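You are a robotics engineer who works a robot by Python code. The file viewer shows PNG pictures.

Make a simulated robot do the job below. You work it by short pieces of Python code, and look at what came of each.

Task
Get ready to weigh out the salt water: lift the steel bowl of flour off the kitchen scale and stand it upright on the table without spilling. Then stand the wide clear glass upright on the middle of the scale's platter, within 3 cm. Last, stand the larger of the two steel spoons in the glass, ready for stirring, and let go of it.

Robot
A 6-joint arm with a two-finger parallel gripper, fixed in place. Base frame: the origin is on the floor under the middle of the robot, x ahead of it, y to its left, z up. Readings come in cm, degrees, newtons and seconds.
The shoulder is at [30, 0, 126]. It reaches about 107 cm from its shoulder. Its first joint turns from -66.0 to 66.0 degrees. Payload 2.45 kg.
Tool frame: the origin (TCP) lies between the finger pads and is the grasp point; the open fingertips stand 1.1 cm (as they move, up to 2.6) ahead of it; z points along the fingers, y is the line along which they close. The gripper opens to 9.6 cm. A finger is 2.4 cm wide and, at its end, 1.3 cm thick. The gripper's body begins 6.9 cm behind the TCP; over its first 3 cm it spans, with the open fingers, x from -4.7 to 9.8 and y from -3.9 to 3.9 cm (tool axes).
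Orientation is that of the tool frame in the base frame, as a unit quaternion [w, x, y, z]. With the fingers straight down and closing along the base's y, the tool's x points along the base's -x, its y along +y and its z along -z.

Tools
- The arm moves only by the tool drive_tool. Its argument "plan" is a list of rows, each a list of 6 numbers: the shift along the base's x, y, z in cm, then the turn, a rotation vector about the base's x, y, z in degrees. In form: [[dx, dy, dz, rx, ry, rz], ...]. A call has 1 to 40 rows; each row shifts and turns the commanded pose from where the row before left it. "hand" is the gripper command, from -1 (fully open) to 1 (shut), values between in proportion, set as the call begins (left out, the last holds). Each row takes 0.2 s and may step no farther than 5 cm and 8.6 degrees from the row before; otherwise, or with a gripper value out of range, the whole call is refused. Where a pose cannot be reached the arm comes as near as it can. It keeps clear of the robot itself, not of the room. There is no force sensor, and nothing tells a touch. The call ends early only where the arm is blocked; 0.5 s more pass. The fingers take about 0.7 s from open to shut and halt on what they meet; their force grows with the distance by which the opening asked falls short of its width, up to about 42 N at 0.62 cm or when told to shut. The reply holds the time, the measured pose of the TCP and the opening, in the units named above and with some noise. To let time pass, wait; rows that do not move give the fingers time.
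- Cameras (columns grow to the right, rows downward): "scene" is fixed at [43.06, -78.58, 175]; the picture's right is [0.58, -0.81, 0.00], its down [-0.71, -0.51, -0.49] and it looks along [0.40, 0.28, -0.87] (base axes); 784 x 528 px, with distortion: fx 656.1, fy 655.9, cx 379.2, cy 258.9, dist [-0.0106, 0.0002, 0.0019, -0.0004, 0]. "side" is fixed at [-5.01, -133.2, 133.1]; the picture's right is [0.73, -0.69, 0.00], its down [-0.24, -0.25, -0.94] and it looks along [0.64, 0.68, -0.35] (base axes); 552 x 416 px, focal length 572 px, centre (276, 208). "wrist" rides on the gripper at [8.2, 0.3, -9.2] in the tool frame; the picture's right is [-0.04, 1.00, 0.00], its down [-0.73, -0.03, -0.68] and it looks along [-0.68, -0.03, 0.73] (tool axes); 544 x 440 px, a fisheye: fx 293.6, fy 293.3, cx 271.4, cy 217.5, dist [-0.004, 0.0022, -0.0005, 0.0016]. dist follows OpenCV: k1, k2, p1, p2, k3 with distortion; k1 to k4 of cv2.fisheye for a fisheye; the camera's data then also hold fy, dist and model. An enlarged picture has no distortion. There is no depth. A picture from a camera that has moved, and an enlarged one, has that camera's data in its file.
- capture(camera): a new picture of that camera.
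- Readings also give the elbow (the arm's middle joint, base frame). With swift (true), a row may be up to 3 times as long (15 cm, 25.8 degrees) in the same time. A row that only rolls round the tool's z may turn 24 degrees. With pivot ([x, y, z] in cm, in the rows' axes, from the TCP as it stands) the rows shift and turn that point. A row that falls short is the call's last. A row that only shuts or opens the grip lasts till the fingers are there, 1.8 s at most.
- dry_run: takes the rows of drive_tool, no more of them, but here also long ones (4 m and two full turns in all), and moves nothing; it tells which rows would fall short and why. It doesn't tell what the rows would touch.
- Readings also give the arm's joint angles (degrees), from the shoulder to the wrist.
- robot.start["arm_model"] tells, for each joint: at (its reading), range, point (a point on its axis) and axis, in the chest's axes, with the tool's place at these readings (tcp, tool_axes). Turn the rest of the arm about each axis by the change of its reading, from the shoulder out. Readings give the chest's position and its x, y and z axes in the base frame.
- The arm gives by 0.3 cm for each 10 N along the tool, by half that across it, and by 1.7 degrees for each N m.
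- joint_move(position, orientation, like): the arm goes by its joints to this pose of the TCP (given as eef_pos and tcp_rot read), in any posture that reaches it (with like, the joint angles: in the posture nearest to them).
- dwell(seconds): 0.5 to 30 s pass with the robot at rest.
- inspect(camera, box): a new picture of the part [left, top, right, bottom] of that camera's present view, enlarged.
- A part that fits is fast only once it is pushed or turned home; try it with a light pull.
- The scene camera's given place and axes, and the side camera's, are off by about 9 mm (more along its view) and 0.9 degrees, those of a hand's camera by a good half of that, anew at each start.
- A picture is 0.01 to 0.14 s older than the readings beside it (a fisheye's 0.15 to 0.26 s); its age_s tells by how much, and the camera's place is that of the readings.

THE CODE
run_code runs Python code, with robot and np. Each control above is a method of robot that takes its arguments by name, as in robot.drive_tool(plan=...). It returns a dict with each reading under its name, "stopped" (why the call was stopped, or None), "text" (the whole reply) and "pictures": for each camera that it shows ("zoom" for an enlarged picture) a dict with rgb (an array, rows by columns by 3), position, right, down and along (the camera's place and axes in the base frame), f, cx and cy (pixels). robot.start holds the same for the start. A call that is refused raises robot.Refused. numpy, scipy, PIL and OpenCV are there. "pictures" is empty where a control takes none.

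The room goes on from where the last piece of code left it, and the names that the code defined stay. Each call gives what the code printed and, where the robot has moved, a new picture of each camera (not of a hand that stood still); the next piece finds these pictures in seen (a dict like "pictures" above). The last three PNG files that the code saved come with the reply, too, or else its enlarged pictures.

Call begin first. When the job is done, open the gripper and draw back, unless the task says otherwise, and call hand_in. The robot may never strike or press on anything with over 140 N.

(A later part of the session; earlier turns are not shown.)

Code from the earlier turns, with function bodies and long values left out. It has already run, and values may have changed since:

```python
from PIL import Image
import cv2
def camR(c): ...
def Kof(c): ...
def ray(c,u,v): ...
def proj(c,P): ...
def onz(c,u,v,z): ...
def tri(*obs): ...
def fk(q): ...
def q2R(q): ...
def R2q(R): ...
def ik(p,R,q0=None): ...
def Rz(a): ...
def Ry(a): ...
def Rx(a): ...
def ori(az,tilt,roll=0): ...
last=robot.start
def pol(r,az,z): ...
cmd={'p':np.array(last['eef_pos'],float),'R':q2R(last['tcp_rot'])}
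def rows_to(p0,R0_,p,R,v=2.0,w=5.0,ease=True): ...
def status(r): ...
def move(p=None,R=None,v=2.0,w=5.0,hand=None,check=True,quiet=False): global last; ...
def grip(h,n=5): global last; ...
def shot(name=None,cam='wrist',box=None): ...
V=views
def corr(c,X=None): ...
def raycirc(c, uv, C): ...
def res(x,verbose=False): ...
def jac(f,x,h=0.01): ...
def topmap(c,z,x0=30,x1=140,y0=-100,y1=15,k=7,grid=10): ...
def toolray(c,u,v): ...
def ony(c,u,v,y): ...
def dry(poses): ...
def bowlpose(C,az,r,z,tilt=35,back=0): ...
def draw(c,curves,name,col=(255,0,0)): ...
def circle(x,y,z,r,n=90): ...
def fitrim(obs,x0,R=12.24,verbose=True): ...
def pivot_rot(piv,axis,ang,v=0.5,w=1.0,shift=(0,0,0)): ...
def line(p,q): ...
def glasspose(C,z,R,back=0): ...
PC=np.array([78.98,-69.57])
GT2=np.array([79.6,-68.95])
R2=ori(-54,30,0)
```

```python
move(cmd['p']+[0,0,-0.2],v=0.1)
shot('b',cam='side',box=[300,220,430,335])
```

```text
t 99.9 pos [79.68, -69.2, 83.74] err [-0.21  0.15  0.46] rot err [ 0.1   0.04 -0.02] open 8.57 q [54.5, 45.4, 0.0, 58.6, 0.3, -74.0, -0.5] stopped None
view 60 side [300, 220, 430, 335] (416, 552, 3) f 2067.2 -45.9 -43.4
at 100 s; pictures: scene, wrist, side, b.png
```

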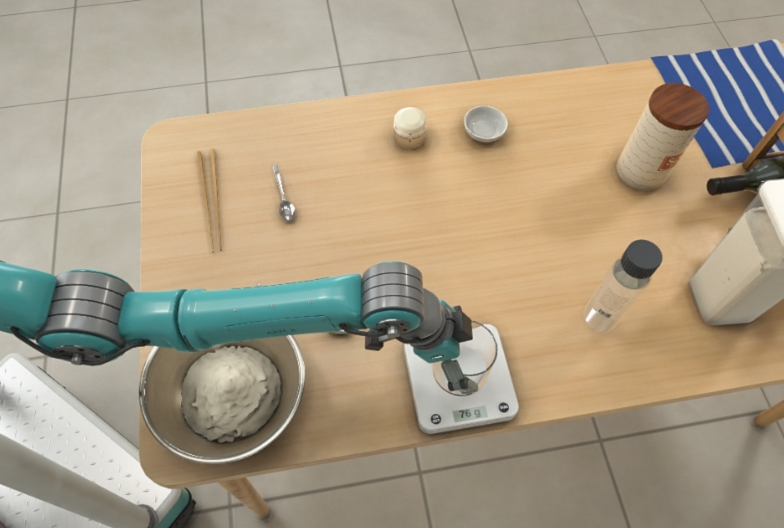

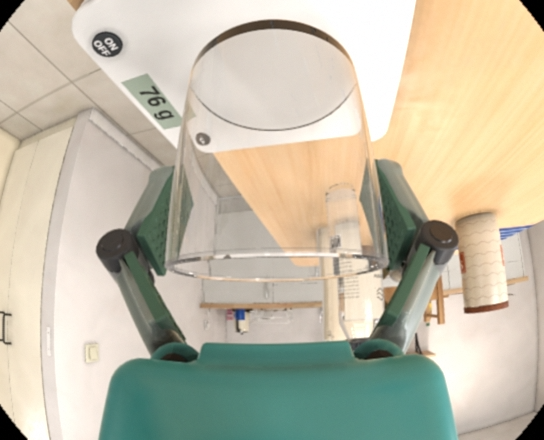

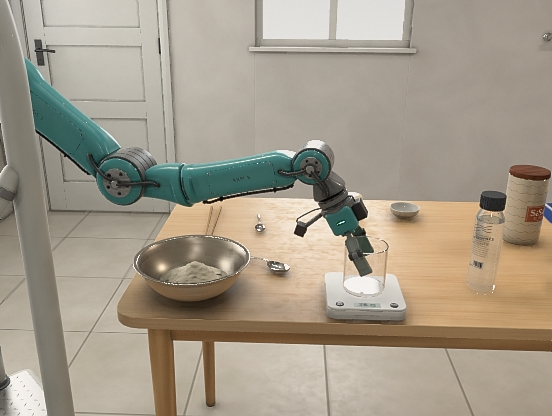

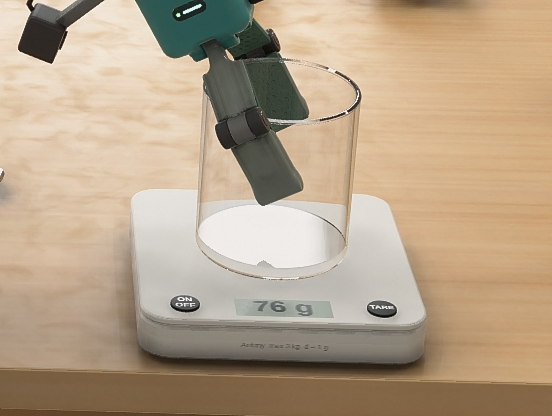

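```python
move(cmd['p']+[0,0,-0.08],v=0.1)
grip(-1,6)
shot('a',box=[110,120,440,340]);shot('b',cam='side',box=[300,220,430,335])
```

```text
t 100.2 pos [79.7, -69.21, 83.73] err [-0.19  0.14  0.53] rot err [0.07 0.05 0.07] open 8.57 q [54.4, 45.4, 0.0, 58.5, 0.2, -73.9, -0.4] stopped None
t 102.0 pos [79.57, -69.0, 83.5] err [-0.32  0.35  0.3 ] rot err [0.13 0.18 0.11] open 9.63 q [54.4, 45.2, 0.0, 58.5, 0.1, -73.9, -0.4] stopped None
view 61 wrist [110, 120, 440, 340] (544, 544, 3) f 401.3 264.2 248.8
view 62 side [300, 220, 430, 335] (416, 552, 3) f 2067.2 -45.9 -43.4
at 102 s; pictures: scene, wrist, side, a.png, b.png
```

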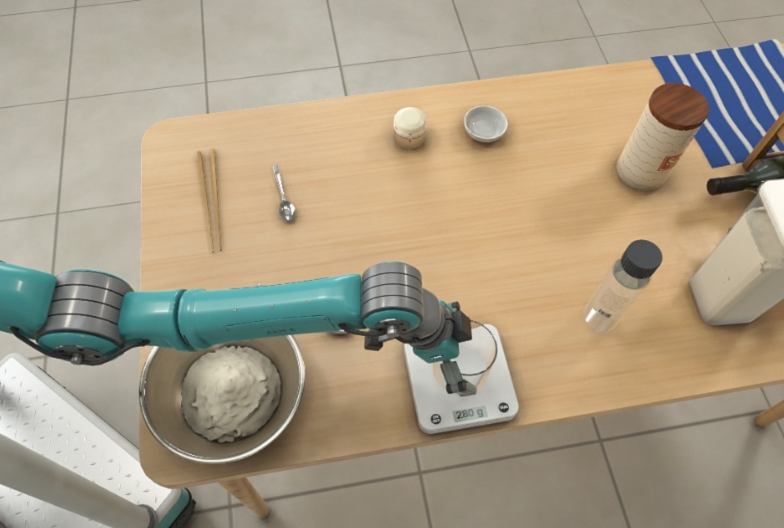

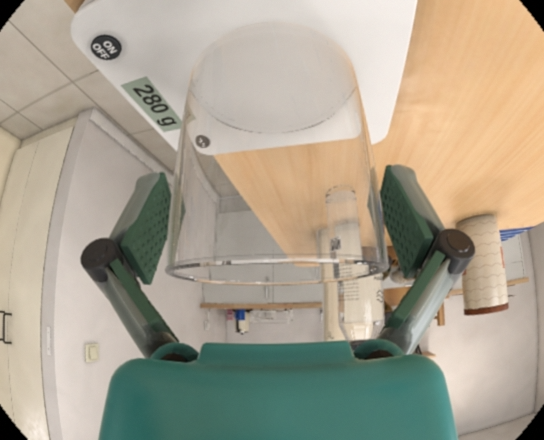

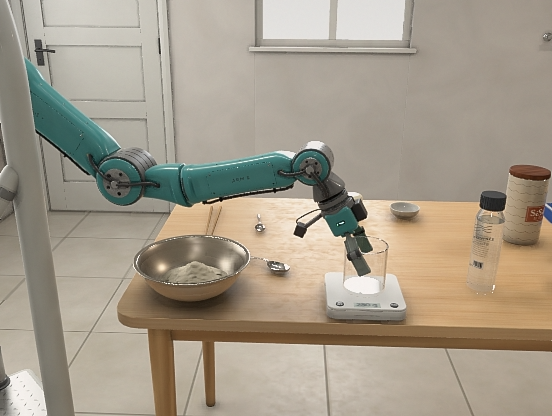

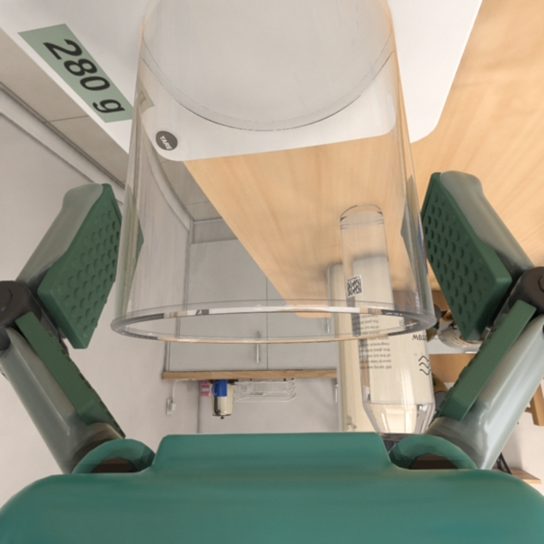

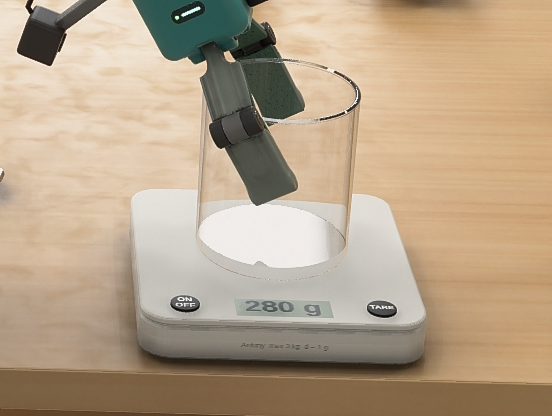

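```python
move(cmd['p']-7*cmd['R'][:,2],v=0.9)
move(cmd['p']-4*cmd['R'][:,2],v=1.5)
G1=shot('a',cam='side',box=[300,220,430,335])
H=np.array([72.93,-32.11,74.11]);T=np.array([75.63,-50.87,75.34])
sd=(T-H)*[1,1,0];sd/=np.linalg.norm(sd);sn=np.cross([0,0,1],sd);SAZ=np.degrees(np.arctan2(sd[1],sd[0]));print(SAZ)
def onplane(c,u,v,P,n):
    o,d=ray(corr(c),u,v);return o+d*((P-o)@n)/(d@n)
for c,uv in [(V[17],[(544,88),(500,128),(450,172),(400,218),(350,266),(300,311),(250,358),(220,384)]),(V[13],[(386,278),(370,288),(345,309),(320,334),(290,368),(260,399)]),(V[12],[(160,120),(140,130),(100,162),(50,212),(5,258)]),(V[36],[(345,151),(380,157),(410,161),(434,167)])]:
    print([(round(float((P-H)@sd),1),round(float(P[2]),2)) for P in [onplane(c,u,v,H,sn) for u,v in uv]])
for t in [5,10,15]:
  for z in [76.5,80,84]:
    q,e=ik(np.r_[(H+3*sd)[:2],z],ori(SAZ,t,0),[40,10,0,110,0,-100,40]);print(t,z,q,round(e,2),fk(q)[2][3],fk(q)[2][5])
im=cv2.resize(V[2]['rgb'][170:410,70:450],None,fx=3,fy=3,interpolation=cv2.INTER_CUBIC);Image.fromarray(im).save('b.png')
```

```text
t 104.5 pos [77.45, -66.33, 89.68] err [-0.39  0.19  0.41] rot err [0.12 0.15 0.06] open 9.63 q [54.4, 42.2, 0.0, 73.2, 0.1, -85.4, -0.4] stopped None
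t 106.3 pos [76.4, -64.68, 93.09] err [-0.26  0.22  0.36] rot err [0.13 0.18 0.11] open 9.63 q [54.4, 41.5, 0.0, 80.0, 0.1, -91.6, -0.4] stopped None
view 63 side [300, 220, 430, 335] (416, 552, 3) f 2067.2 -45.9 -43.4
-81.81004533862054
[(2.5, 74.04), (3.4, 74.18), (4.6, 74.33), (5.9, 74.55), (7.3, 74.85), (9.0, 75.1), (10.9, 75.45), (12.1, 75.6)]
[(0.1, 74.27), (1.1, 74.09), (2.7, 74.12), (4.6, 74.42), (7.2, 75.1), (10.2, 75.67)]
[(-0.0, 74.28), (0.6, 74.09), (2.0, 74.06), (3.9, 74.37), (5.9, 74.73)]
[(2.3, 73.95), (6.5, 74.65), (9.9, 75.34), (12.5, 75.62)]
5 76.5 [  37.62   17.38    0.     98.98   -3.77 -112.73   42.63] 0.0 [ 43.62 -10.46  84.73] [ 73.08 -33.17  98.58]
5 80 [  37.62   18.37    0.    101.83   -3.92 -115.     42.33] 1.11 [ 44.18 -10.89  85.03] [ 72.84 -32.99 101.34]
5 84 [  37.62   18.91    0.    104.81   -4.12 -115.     42.02] 3.56 [ 44.49 -11.13  85.21] [ 72.3  -32.57 103.71]
10 76.5 [  36.17   15.64    0.    101.11   -7.57 -109.56   42.66] 0.0 [42.86 -9.36 84.23] [ 72.81 -31.27  98.32]
10 80 [  36.17   17.4     0.    104.04   -7.82 -114.22   41.98] 0.0 [ 43.89 -10.12  84.74] [ 72.81 -31.27 101.82]
10 84 [  36.18   18.25    0.    106.97   -8.19 -115.     41.34] 2.05 [ 44.38 -10.48  85.  ] [ 72.33 -30.93 104.41]
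15 76.5 [  34.68   13.88    0.    102.94  -11.39 -106.19   42.93] 0.0 [42.04 -8.29 83.76] [ 72.54 -29.4   97.91]
15 80 [  34.68   15.66    0.    105.92  -11.71 -110.85   41.93] 0.0 [43.11 -9.03 84.23] [ 72.54 -29.4  101.41]
15 84 [  34.68   17.7     0.    108.87  -12.19 -115.     40.79] 0.5 [44.33 -9.88 84.83] [ 72.42 -29.32 105.05]
at 106 s; pictures: scene, wrist, side, a.png, b.png
```

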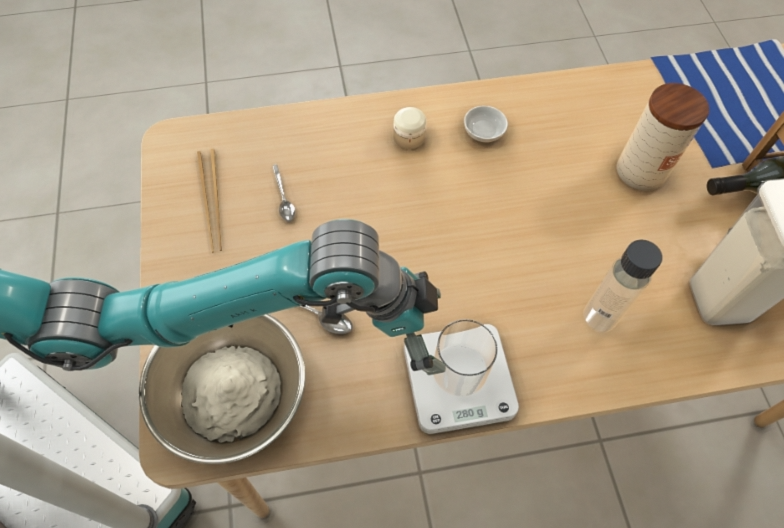

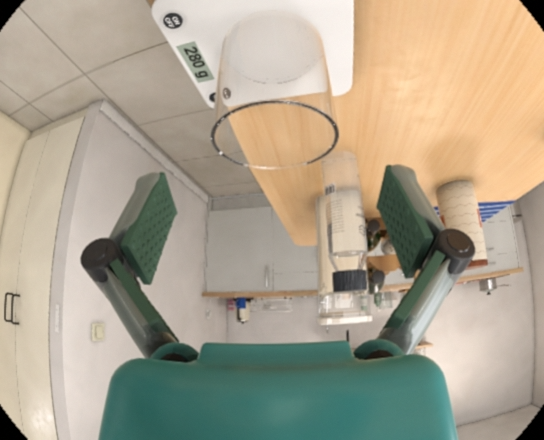

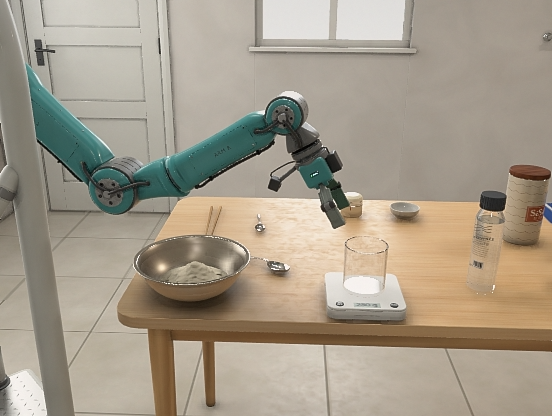

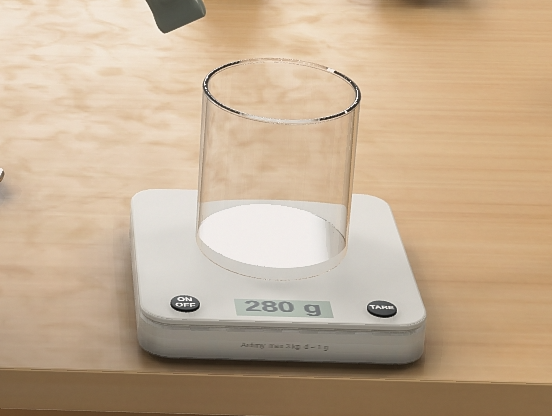

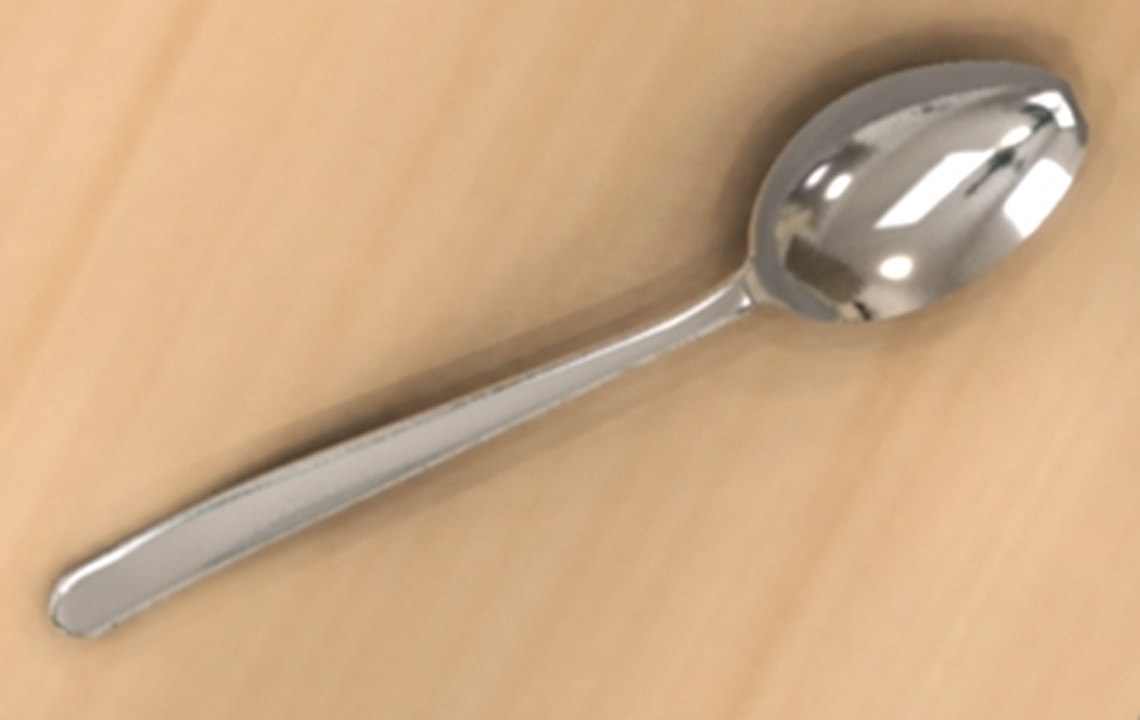

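```python
def spoonpose(s,ztip,tilt=10,lat=0):
    R=ori(SAZ,tilt,0);tip=np.r_[(H+s*sd+lat*sn)[:2],ztip];return tip-2.6*R[:,2],R
move([75,-45,92],ori(-58,30,0),v=2.5,w=5,hand=1-3.0/4.815)
move(*spoonpose(4.3,80,20),v=2,w=4)
move(*spoonpose(4.3,76.2,10),v=1,w=2.5)
c=shot('a',box=[190,80,360,260])
hl=np.array([H+sd*s_*1.0+[0,0,z_-H[2]] for s_,z_ in [(0,74.15),(2,74.05),(4,74.3),(6,74.65),(8,74.95),(10,75.35),(12,75.6)]])
draw(c,[hl],'a');shot('b',cam='side',box=[200,215,300,290])
```

```text
t 109.7 pos [74.65, -44.93, 92.23] err [-0.35  0.07  0.23] rot err [-0.01  0.47  0.2 ] open 2.97 q [42.5, 23.6, 0.0, 111.1, -8.2, -105.7, 11.0] stopped None
t 112.0 pos [73.25, -35.19, 82.63] err [-0.17  0.3   0.19] rot err [-0.34  0.2   0.08] open 2.97 q [33.3, 15.3, 0.0, 110.0, -16.3, -110.9, 40.6] stopped None
t 113.9 pos [73.31, -35.52, 79.0] err [-0.17  0.4   0.24] rot err [-0.18  0.14  0.02] open 2.97 q [36.8, 17.1, 0.0, 103.2, -7.8, -113.0, 41.5] stopped None
view 64 wrist [190, 80, 360, 260] (544, 544, 3) f 805.3 260.1 422.5
view 65 side [200, 215, 300, 290] (416, 552, 3) f 3154.5 419.5 -37.6
at 114 s; pictures: scene, wrist, side, a.png, b.png
```

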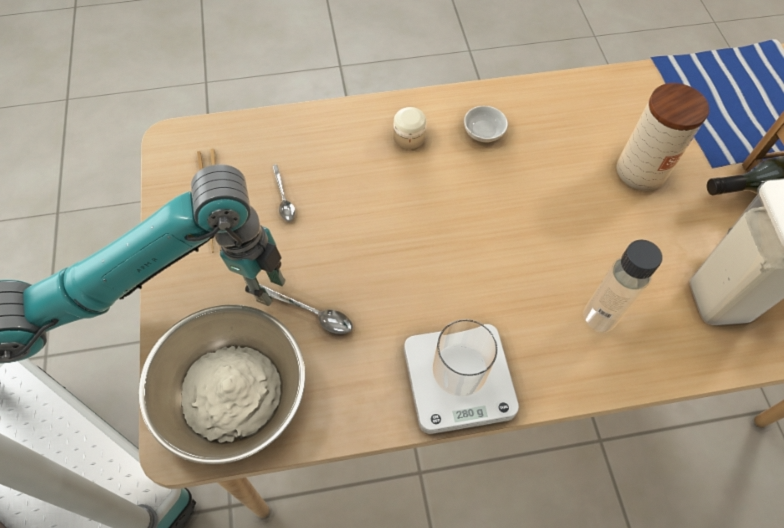

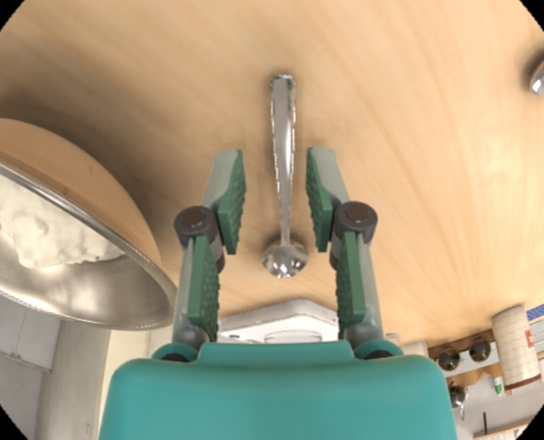

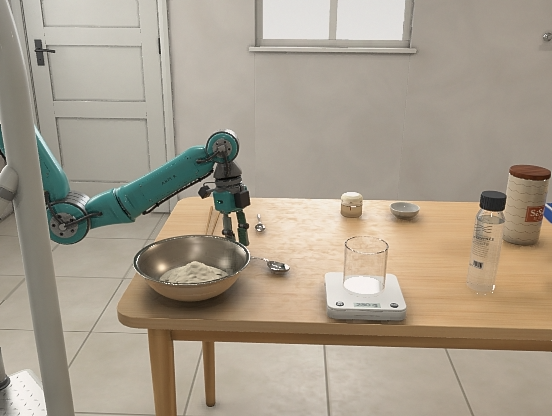

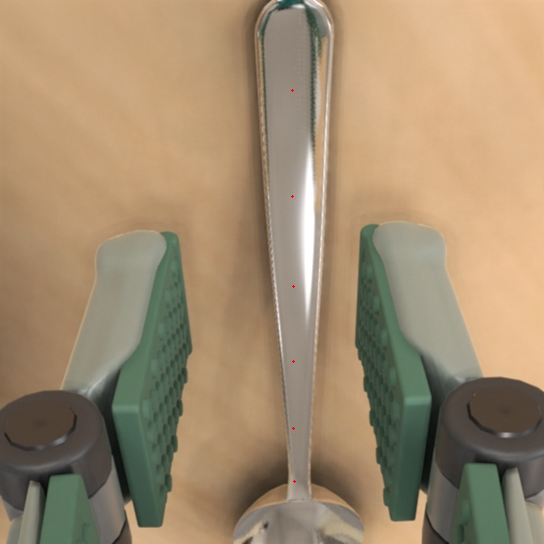

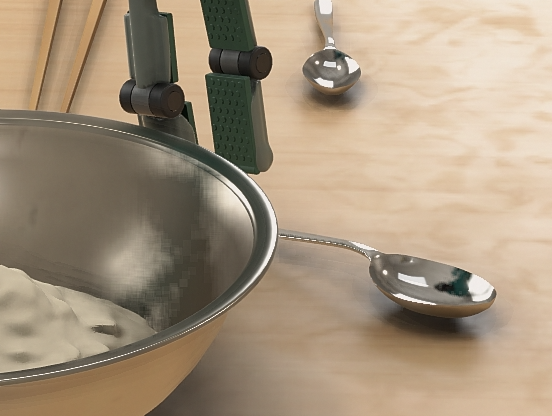

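```python
c=V[64]
def ontz(c,u,v,z):
    o,d=toolray(c,u,v);return o+d*(z-o[2])/d[2]
fl=[ontz(c,*uv,2.55) for uv in [(178,234),(191,345),(360,228),(356,336)]];print(np.array(fl));ymid=np.mean(fl,0)[1]
for (u,v),z in [((294.5,90),74.05),((296,196),74.3),((297.5,286),74.65),((298.5,428),75.35)]:
    P=onz(corr(c),u,v,z);print(P,c['tR'].T@(P-c['tcp'])-[0,ymid,0])
print(sn,cmd['R'][:,1])
P=onz(corr(c),296,196,74.3);dy=(c['tR'].T@(P-c['tcp']))[1]-ymid;print(dy)
move(*spoonpose(4.3,74.5,10,dy),v=0.5)
c=shot('a',box=[190,80,360,260]);shot('b',cam='scene',box=[220,240,330,340])
```

```text
[[ 0.76 -1.82  2.55]
 [-1.57 -1.82  2.55]
 [ 0.78  1.2   2.55]
 [-1.44  1.24  2.55]]
[ 73.26 -34.08  74.05] [2.29 0.47 4.62]
[ 73.57 -36.07  74.3 ] [0.26 0.5  4.73]
[ 73.89 -38.04  74.65] [-1.77  0.52  4.74]
[ 74.48 -42.    75.35] [-5.84  0.54  4.75]
[ 0.99  0.14 -0.  ] [ 0.99  0.14 -0.  ]
0.4974380754578863
t 115.5 pos [73.75, -35.75, 77.39] err [-0.22  0.1   0.33] rot err [-0.18  0.14  0.02] open 2.97 q [36.5, 16.6, 0.0, 101.3, -7.8, -110.7, 42.1] stopped None
view 66 wrist [190, 80, 360, 260] (544, 544, 3) f 805.3 260.1 422.5
view 67 scene [220, 240, 330, 340] (527, 784, 3) f 3456.0 940.7 100.0
at 116 s; pictures: scene, wrist, side, a.png, b.png
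```

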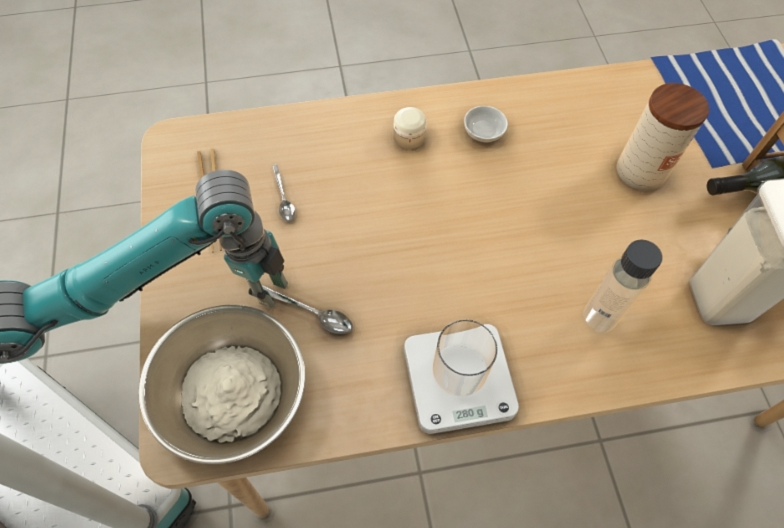

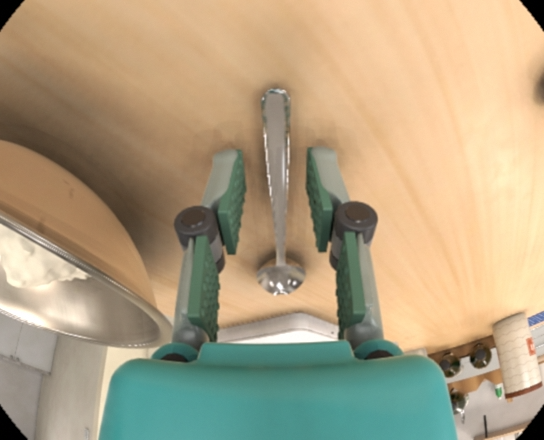

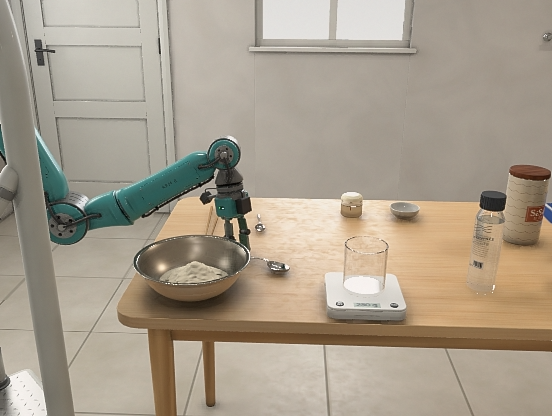

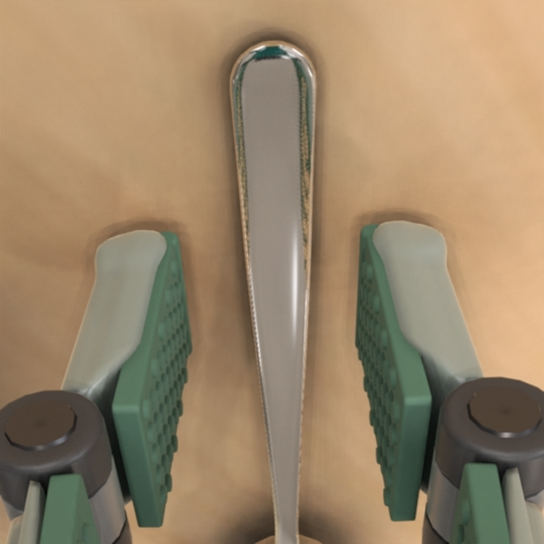

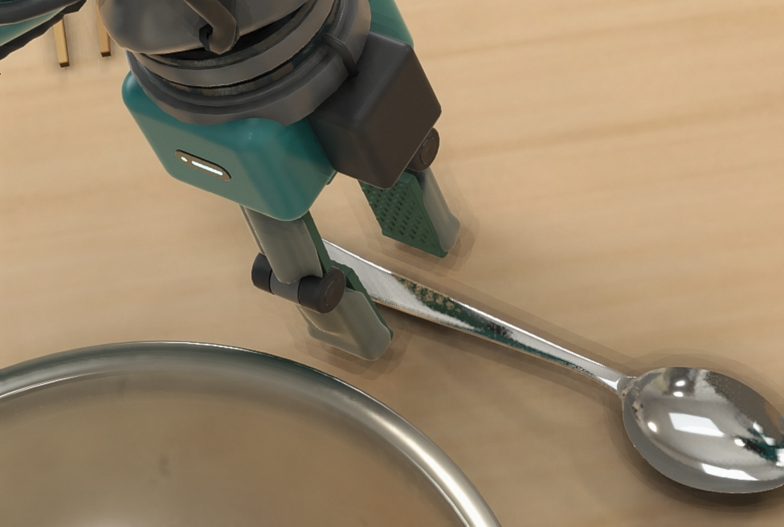

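```python
move(cmd['p']+0.12*sn+[0,0,-0.4],v=0.2)
for i in range(4):
    move(cmd['p']+[0,0,-0.17],v=0.2)
    zs_=[robot.dwell(seconds=0.5)['eef_pos'][2] for _ in range(3)]
    e=np.mean(zs_)-cmd['p'][2];print('  z',np.mean(zs_).round(2),'err',e.round(2))
    if e>0.47:break
c=shot('a',box=[190,80,360,260]);shot('b',cam='scene',box=[220,240,330,340])
```

```text
t 116.8 pos [73.75, -35.75, 77.03] err [-0.34  0.08  0.37] rot err [-0.18  0.14  0.02] open 2.97 q [36.4, 16.6, 0.0, 100.8, -7.8, -110.1, 42.3] stopped None
t 117.3 pos [73.78, -35.68, 76.73] err [-0.31  0.15  0.24] rot err [-0.18  0.14  0.02] open 2.97 q [36.3, 16.5, 0.0, 100.6, -7.8, -109.8, 42.4] stopped None
  z 76.73 err 0.24
t 119.1 pos [73.79, -35.67, 76.72] err [-0.3   0.16  0.4 ] rot err [-0.25  0.05  0.03] open 2.97 q [36.3, 16.4, 0.0, 100.6, -7.7, -109.7, 42.4] stopped None
  z 76.72 err 0.4
t 121.0 pos [73.8, -35.68, 76.71] err [-0.29  0.15  0.56] rot err [-0.25  0.05  0.03] open 2.97 q [36.4, 16.5, 0.0, 100.5, -7.6, -109.7, 42.4] stopped None
  z 76.71 err 0.56
view 68 wrist [190, 80, 360, 260] (544, 544, 3) f 805.3 260.1 422.5
view 69 scene [220, 240, 330, 340] (527, 784, 3) f 3456.0 940.7 100.0
at 123 s; pictures: scene, wrist, side, a.png, b.png
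```

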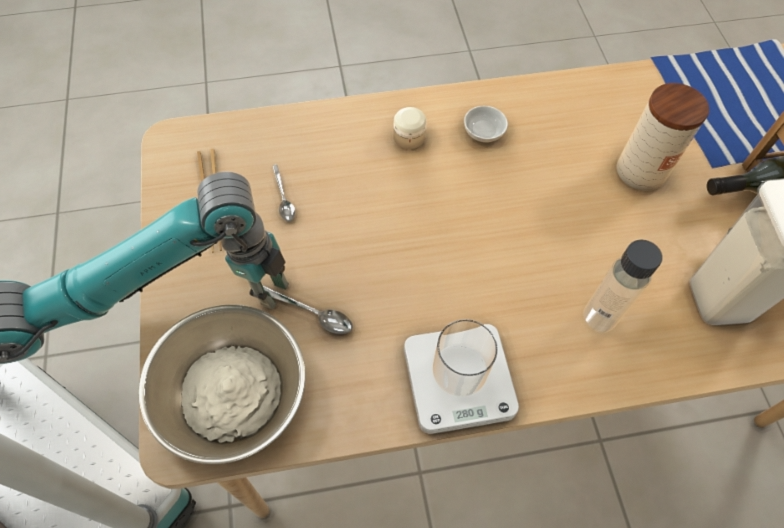

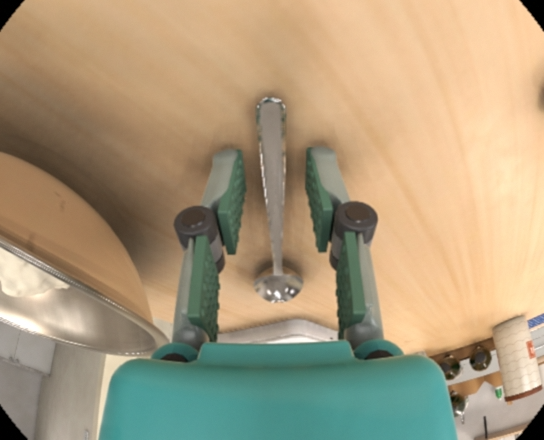

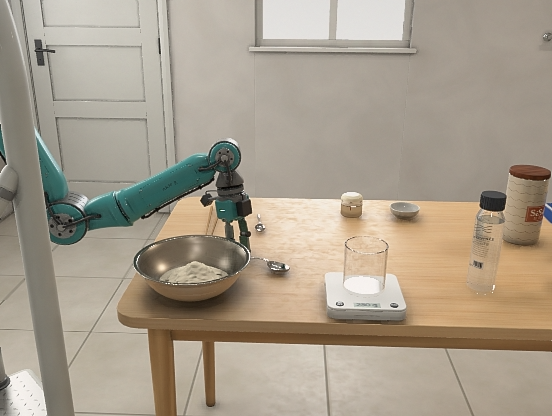

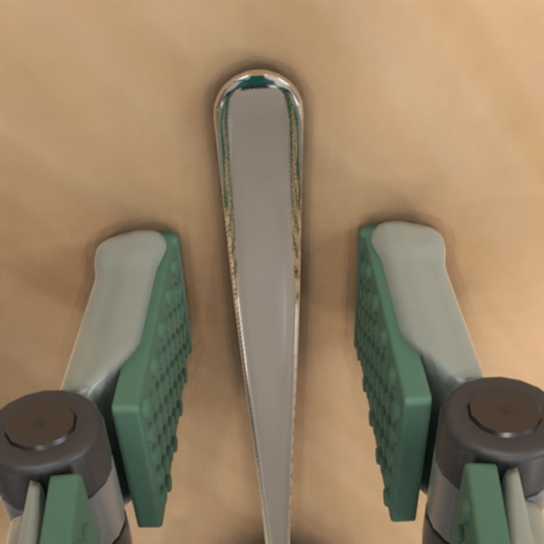

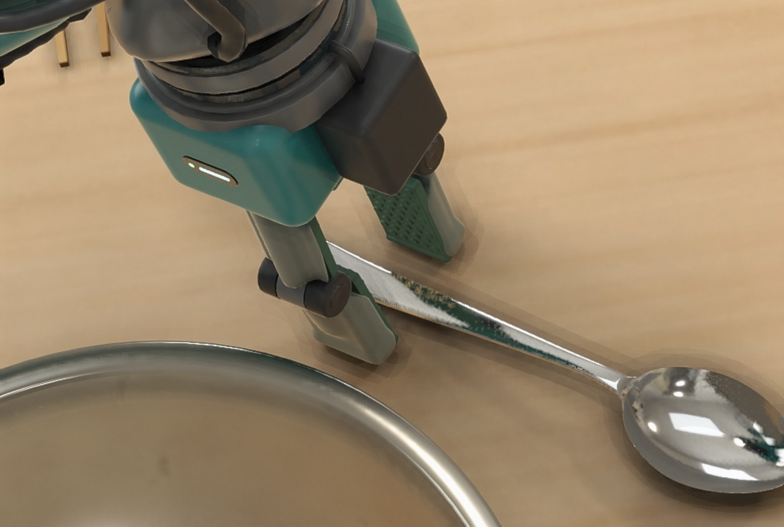

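```python
move(cmd['p']+[0,0,0.28]-0.07*sn,v=0.2)
grip(0.65,4);grip(1.0,5)
SG0=shot('a',box=[190,80,360,320]);SGp=np.array(last['eef_pos']);SGR=q2R(last['tcp_rot'])
move(cmd['p']+[0,0,1.8],v=0.4)
shot('b',box=[190,80,360,320]);shot('c',cam='side',box=[200,215,300,290])
```

```text
t 123.6 pos [73.74, -35.7, 76.72] err [-0.28  0.14  0.29] rot err [-0.25  0.05  0.03] open 2.97 q [36.4, 16.4, 0.0, 100.7, -7.7, -109.8, 42.3] stopped None
t 125.0 pos [73.72, -35.74, 76.88] err [-0.3   0.1   0.45] rot err [-0.18  0.14  0.02] open 1.69 q [36.5, 16.5, 0.0, 100.6, -7.7, -109.8, 42.2] stopped None
t 126.6 pos [73.68, -35.69, 76.88] err [-0.34  0.15  0.45] rot err [-0.18  0.15  0.18] open 1.23 q [36.5, 16.5, 0.0, 100.6, -7.7, -109.9, 42.2] stopped None
view 70 wrist [190, 80, 360, 320] (544, 544, 3) f 603.1 263.0 316.4
t 128.5 pos [73.71, -35.64, 78.4] err [-0.31  0.2   0.17] rot err [-0.18  0.14  0.02] open 1.23 q [36.5, 17.3, 0.0, 102.1, -7.7, -112.2, 41.9] stopped None
view 71 wrist [190, 80, 360, 320] (544, 544, 3) f 603.1 263.0 316.4
view 72 side [200, 215, 300, 290] (416, 552, 3) f 3154.5 419.5 -37.6
at 129 s; pictures: scene, wrist, side, a.png, b.png, c.png
```

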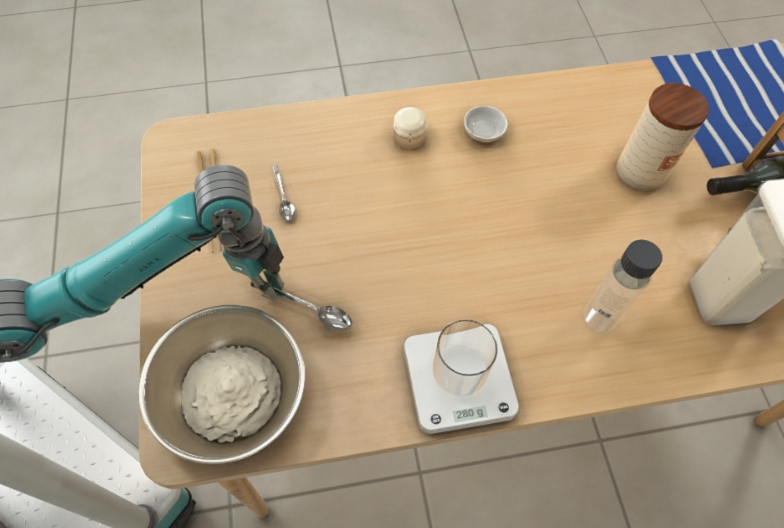

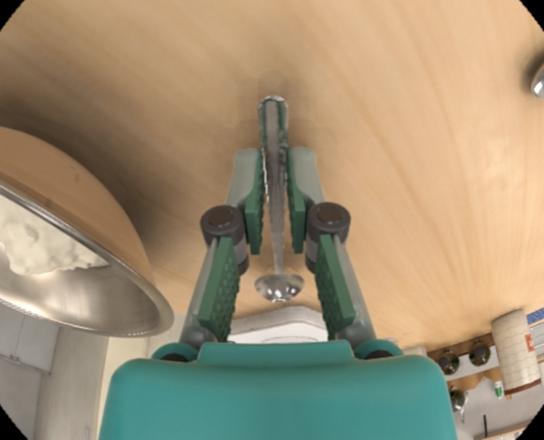

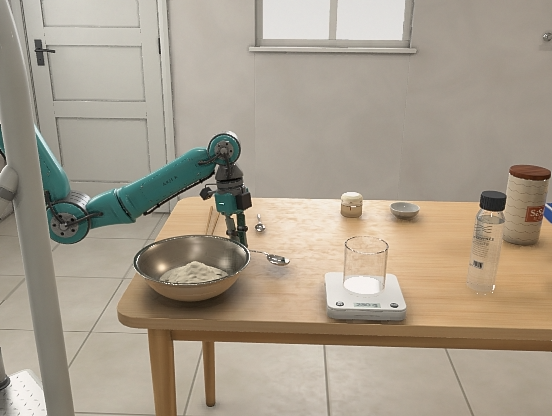

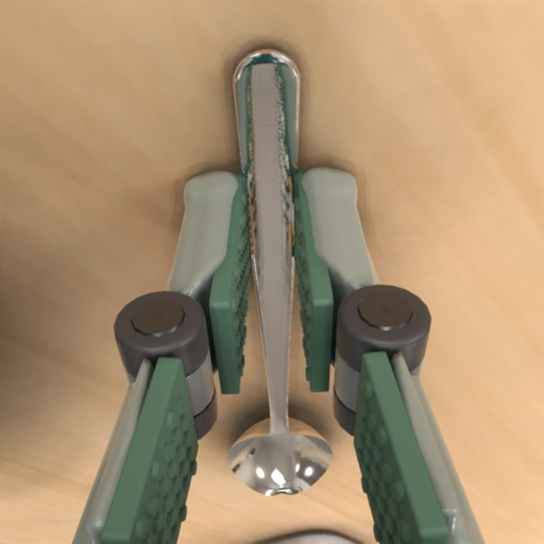

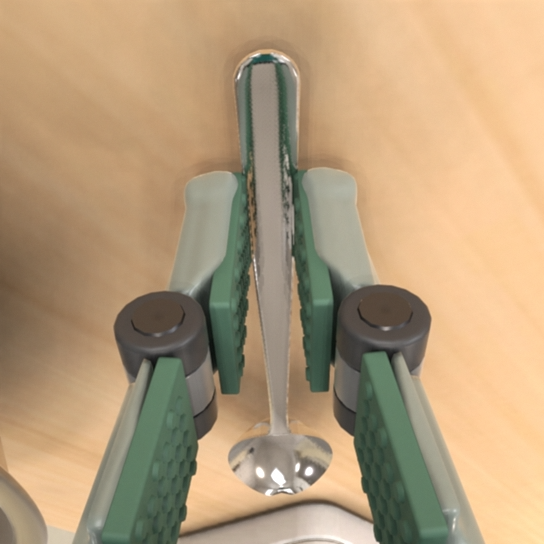

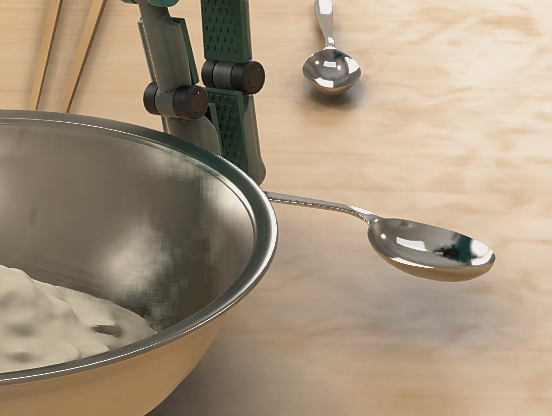

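```python
Tt=SGR.T@(T+[0,0,.1]-SGp);Ht=SGR.T@(H+[0,0,.15]-SGp);print(Tt,Ht)
PSI=-200
def insert_pose(beta,rtip,ztip,C):
    R=ori(PSI,10-beta,0);u=np.array([np.cos(np.radians(PSI)),np.sin(np.radians(PSI)),0])
    tip=np.r_[C[0],C[1],ztip]+u*rtip;return tip-R@Tt,R
GS=shot(cam='scene',box=[400,295,530,430])
for a in [(56,1.5,90),(56,3.3,77.7)]:
    p,R=insert_pose(*a,GT2);q,e=ik(p,R,[55,40,0,70,20,-70,150]);print(p,q,e,fk(q)[2][3])
move(cmd['p']+[2,0,3],ori(SAZ+3,16,0),v=1,w=2)
move([86,-41,90],ori(-70,27,0),v=1.5,w=2.5)
move([90,-44,95],ori(-50,32,55),v=1.5,w=4)
shot('b',box=[190,80,360,320])
```

```text
[-14.81  -0.28   4.12] [ 4.06 -0.21  1.94]
view 73 scene [400, 295, 530, 430] (527, 784, 3) f 2560.5 56.9 -140.9
[ 84.98 -71.2  103.51] [ 58.69  57.32   0.    58.51  27.34 -78.3  144.93] 1.9358053454815662e-14 [ 50.61 -33.86 105.41]
[ 83.29 -70.59  91.21] [ 59.55  49.37   0.    55.99  29.28 -69.46 139.03] 3.384092806016052e-10 [ 48.46 -31.38 100.12]
t 130.4 pos [75.7, -35.7, 81.5] err [-0.32  0.14  0.27] rot err [-0.12  0.32 -0.09] open 1.23 q [33.6, 18.6, 0.0, 104.2, -12.5, -111.1, 39.7] stopped None
t 133.4 pos [85.71, -40.9, 90.35] err [-0.29  0.1   0.35] rot err [ 0.    0.01 -0.06] open 1.23 q [31.2, 31.4, 0.0, 95.0, -17.1, -104.1, 31.5] stopped None
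t 136.2 pos [89.8, -43.9, 95.36] err [-0.2   0.1   0.36] rot err [ 0.17  0.43 -0.01] open 1.23 q [33.9, 36.2, 0.0, 93.2, -8.6, -98.5, 67.3] stopped None
view 74 wrist [190, 80, 360, 320] (544, 544, 3) f 603.1 263.0 316.4
at 136 s; pictures: scene, wrist, side, b.png
```

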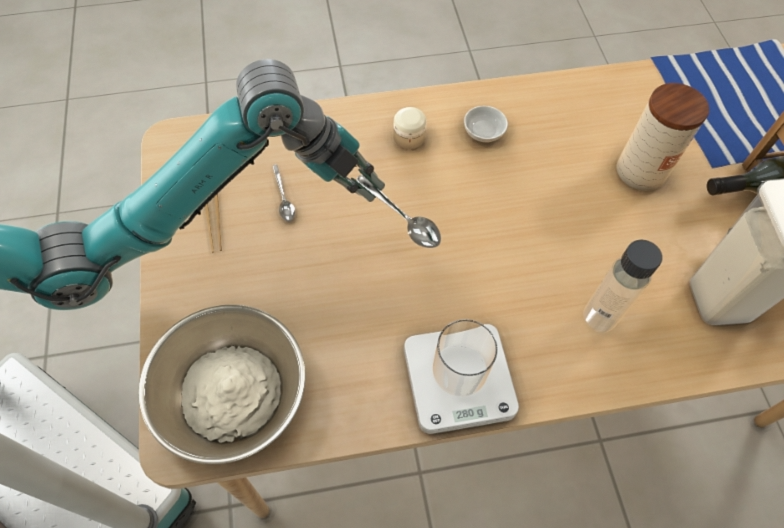

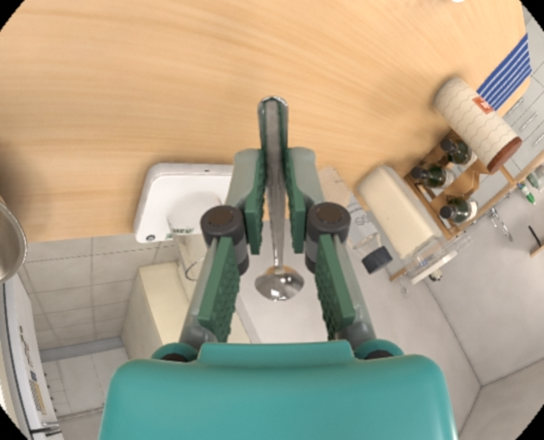

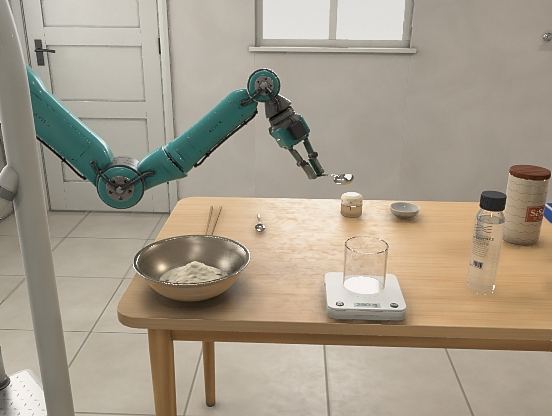

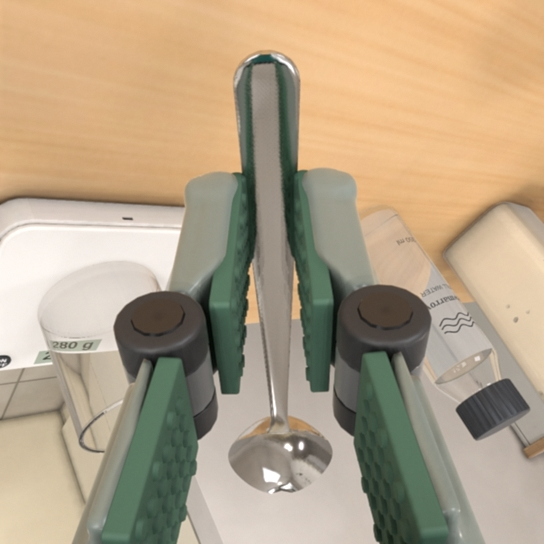

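```python
move([90,-47,100],ori(-35,40,120),v=1.5,w=4)
Rf=insert_pose(56,1.5,90,GT2)[1]
move([89,-52,103.5],Rf,v=1.5,w=4)
shot('a',box=[190,80,360,320]);shot('b',cam='side',box=[280,120,440,335]);shot('c',cam='scene',box=[400,295,530,430])
```

```text
t 139.9 pos [89.81, -46.97, 100.28] err [-0.19  0.03  0.28] rot err [-0.09  0.18  0.26] open 1.23 q [38.9, 37.4, 0.0, 96.6, 2.5, -94.0, 116.9] stopped None
t 144.0 pos [88.69, -51.6, 103.6] err [-0.31  0.4   0.1 ] rot err [ 0.13 -0.18  0.17] open 1.23 q [46.8, 40.7, 0.0, 93.0, 19.1, -90.8, 161.1] stopped None
view 75 wrist [190, 80, 360, 320] (544, 544, 3) f 603.1 263.0 316.4
view 76 side [280, 120, 440, 335] (416, 552, 3) f 1105.7 113.5 170.3
view 77 scene [400, 295, 530, 430] (527, 784, 3) f 2560.5 56.9 -140.9
at 144 s; pictures: scene, wrist, side, a.png, b.png, c.png
```

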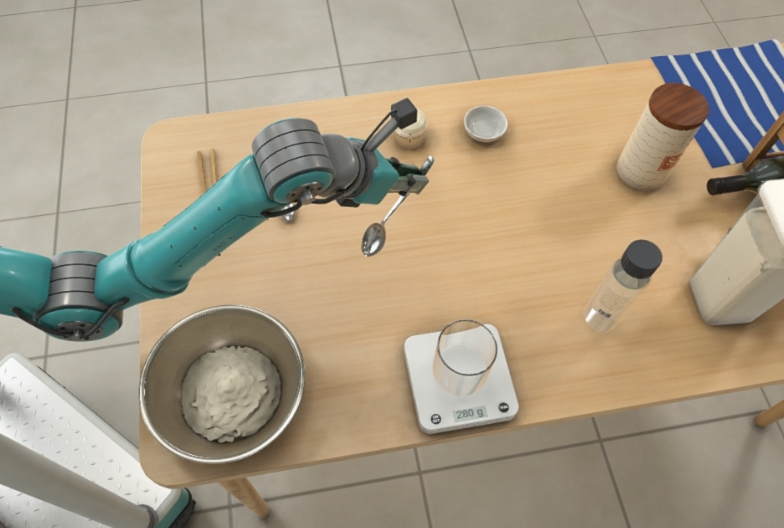

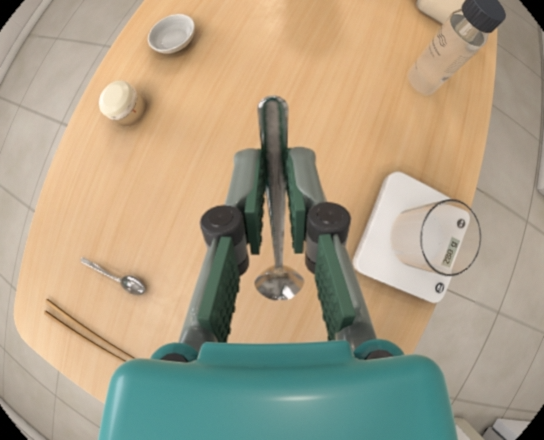

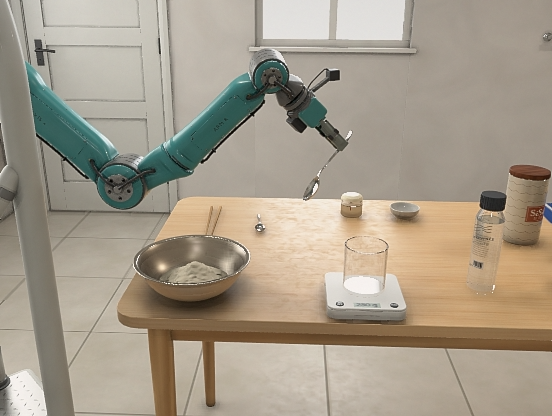

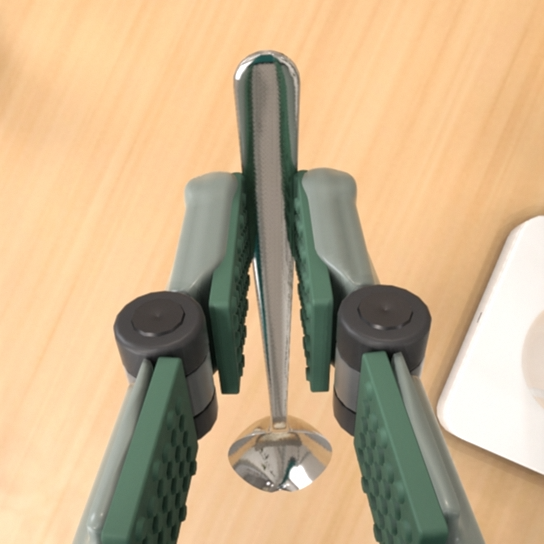

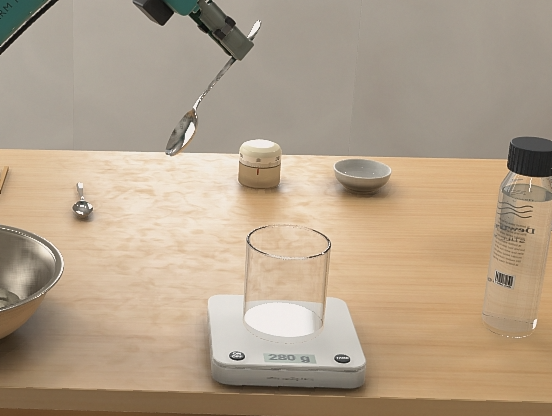

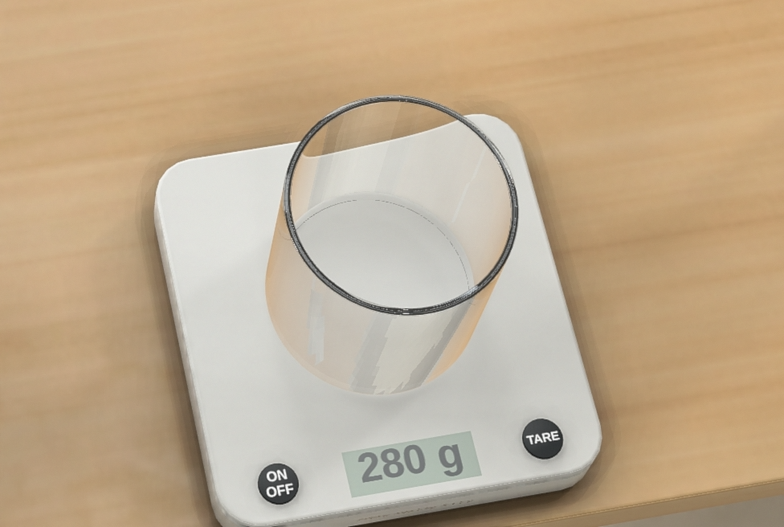

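```python
g=fitrim([(V[77],[(396,95),(284,200),(519,208),(408,316)]),(G1,[(201,88),(362,94),(281,57),(283,124)])],[79.5,-69,86.6],R=4.34)
GN=g[:2];print('from platter centre',np.linalg.norm(GN-PC))
sc=dict(seen['scene']);sc['cam']='scene'
P,e=tri((corr(V[76]),168,155),(corr(sc),367,256));print(P,e,V[76]['tcp']+V[76]['tR']@Tt)
print(proj(corr(V[75]),V[75]['tcp']+V[75]['tR']@Tt))
ERR=np.array([-0.28,0.2,0.28])
p,R=insert_pose(56,0.8,90,GN);move(p-ERR,R,v=1.5)
shot('a',box=[190,180,380,350]);shot('b',cam='side',box=[300,150,440,330]);shot('c',cam='scene',box=[400,240,540,430])
```

```text
centre [ 79.55 -69.14  86.53] rot [-1.1  -2.49] tilt 2.7 toward az 156.0 res [ 0.02  0.09 -0.03  0.04 -0.14 -0.01 -0.01 -0.02]
from platter centre 0.7101067937026485
[ 81.43 -49.71  90.29] [0.23 0.23] [ 81.93 -48.82  90.07]
[[275.79 490.47]]
t 147.7 pos [85.6, -71.73, 103.46] err [-0.27  0.11  0.23] rot err [ 0.3  -0.05  0.12] open 1.23 q [58.6, 58.2, 0.0, 56.8, 27.7, -77.6, 144.6] stopped None
view 78 wrist [190, 180, 380, 350] (544, 544, 3) f 749.3 229.8 130.5
view 79 side [300, 150, 440, 330] (416, 552, 3) f 1320.7 58.8 134.0
view 80 scene [400, 240, 540, 430] (527, 784, 3) f 1818.5 140.0 52.6
at 148 s; pictures: scene, wrist, side, a.png, b.png, c.png
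```

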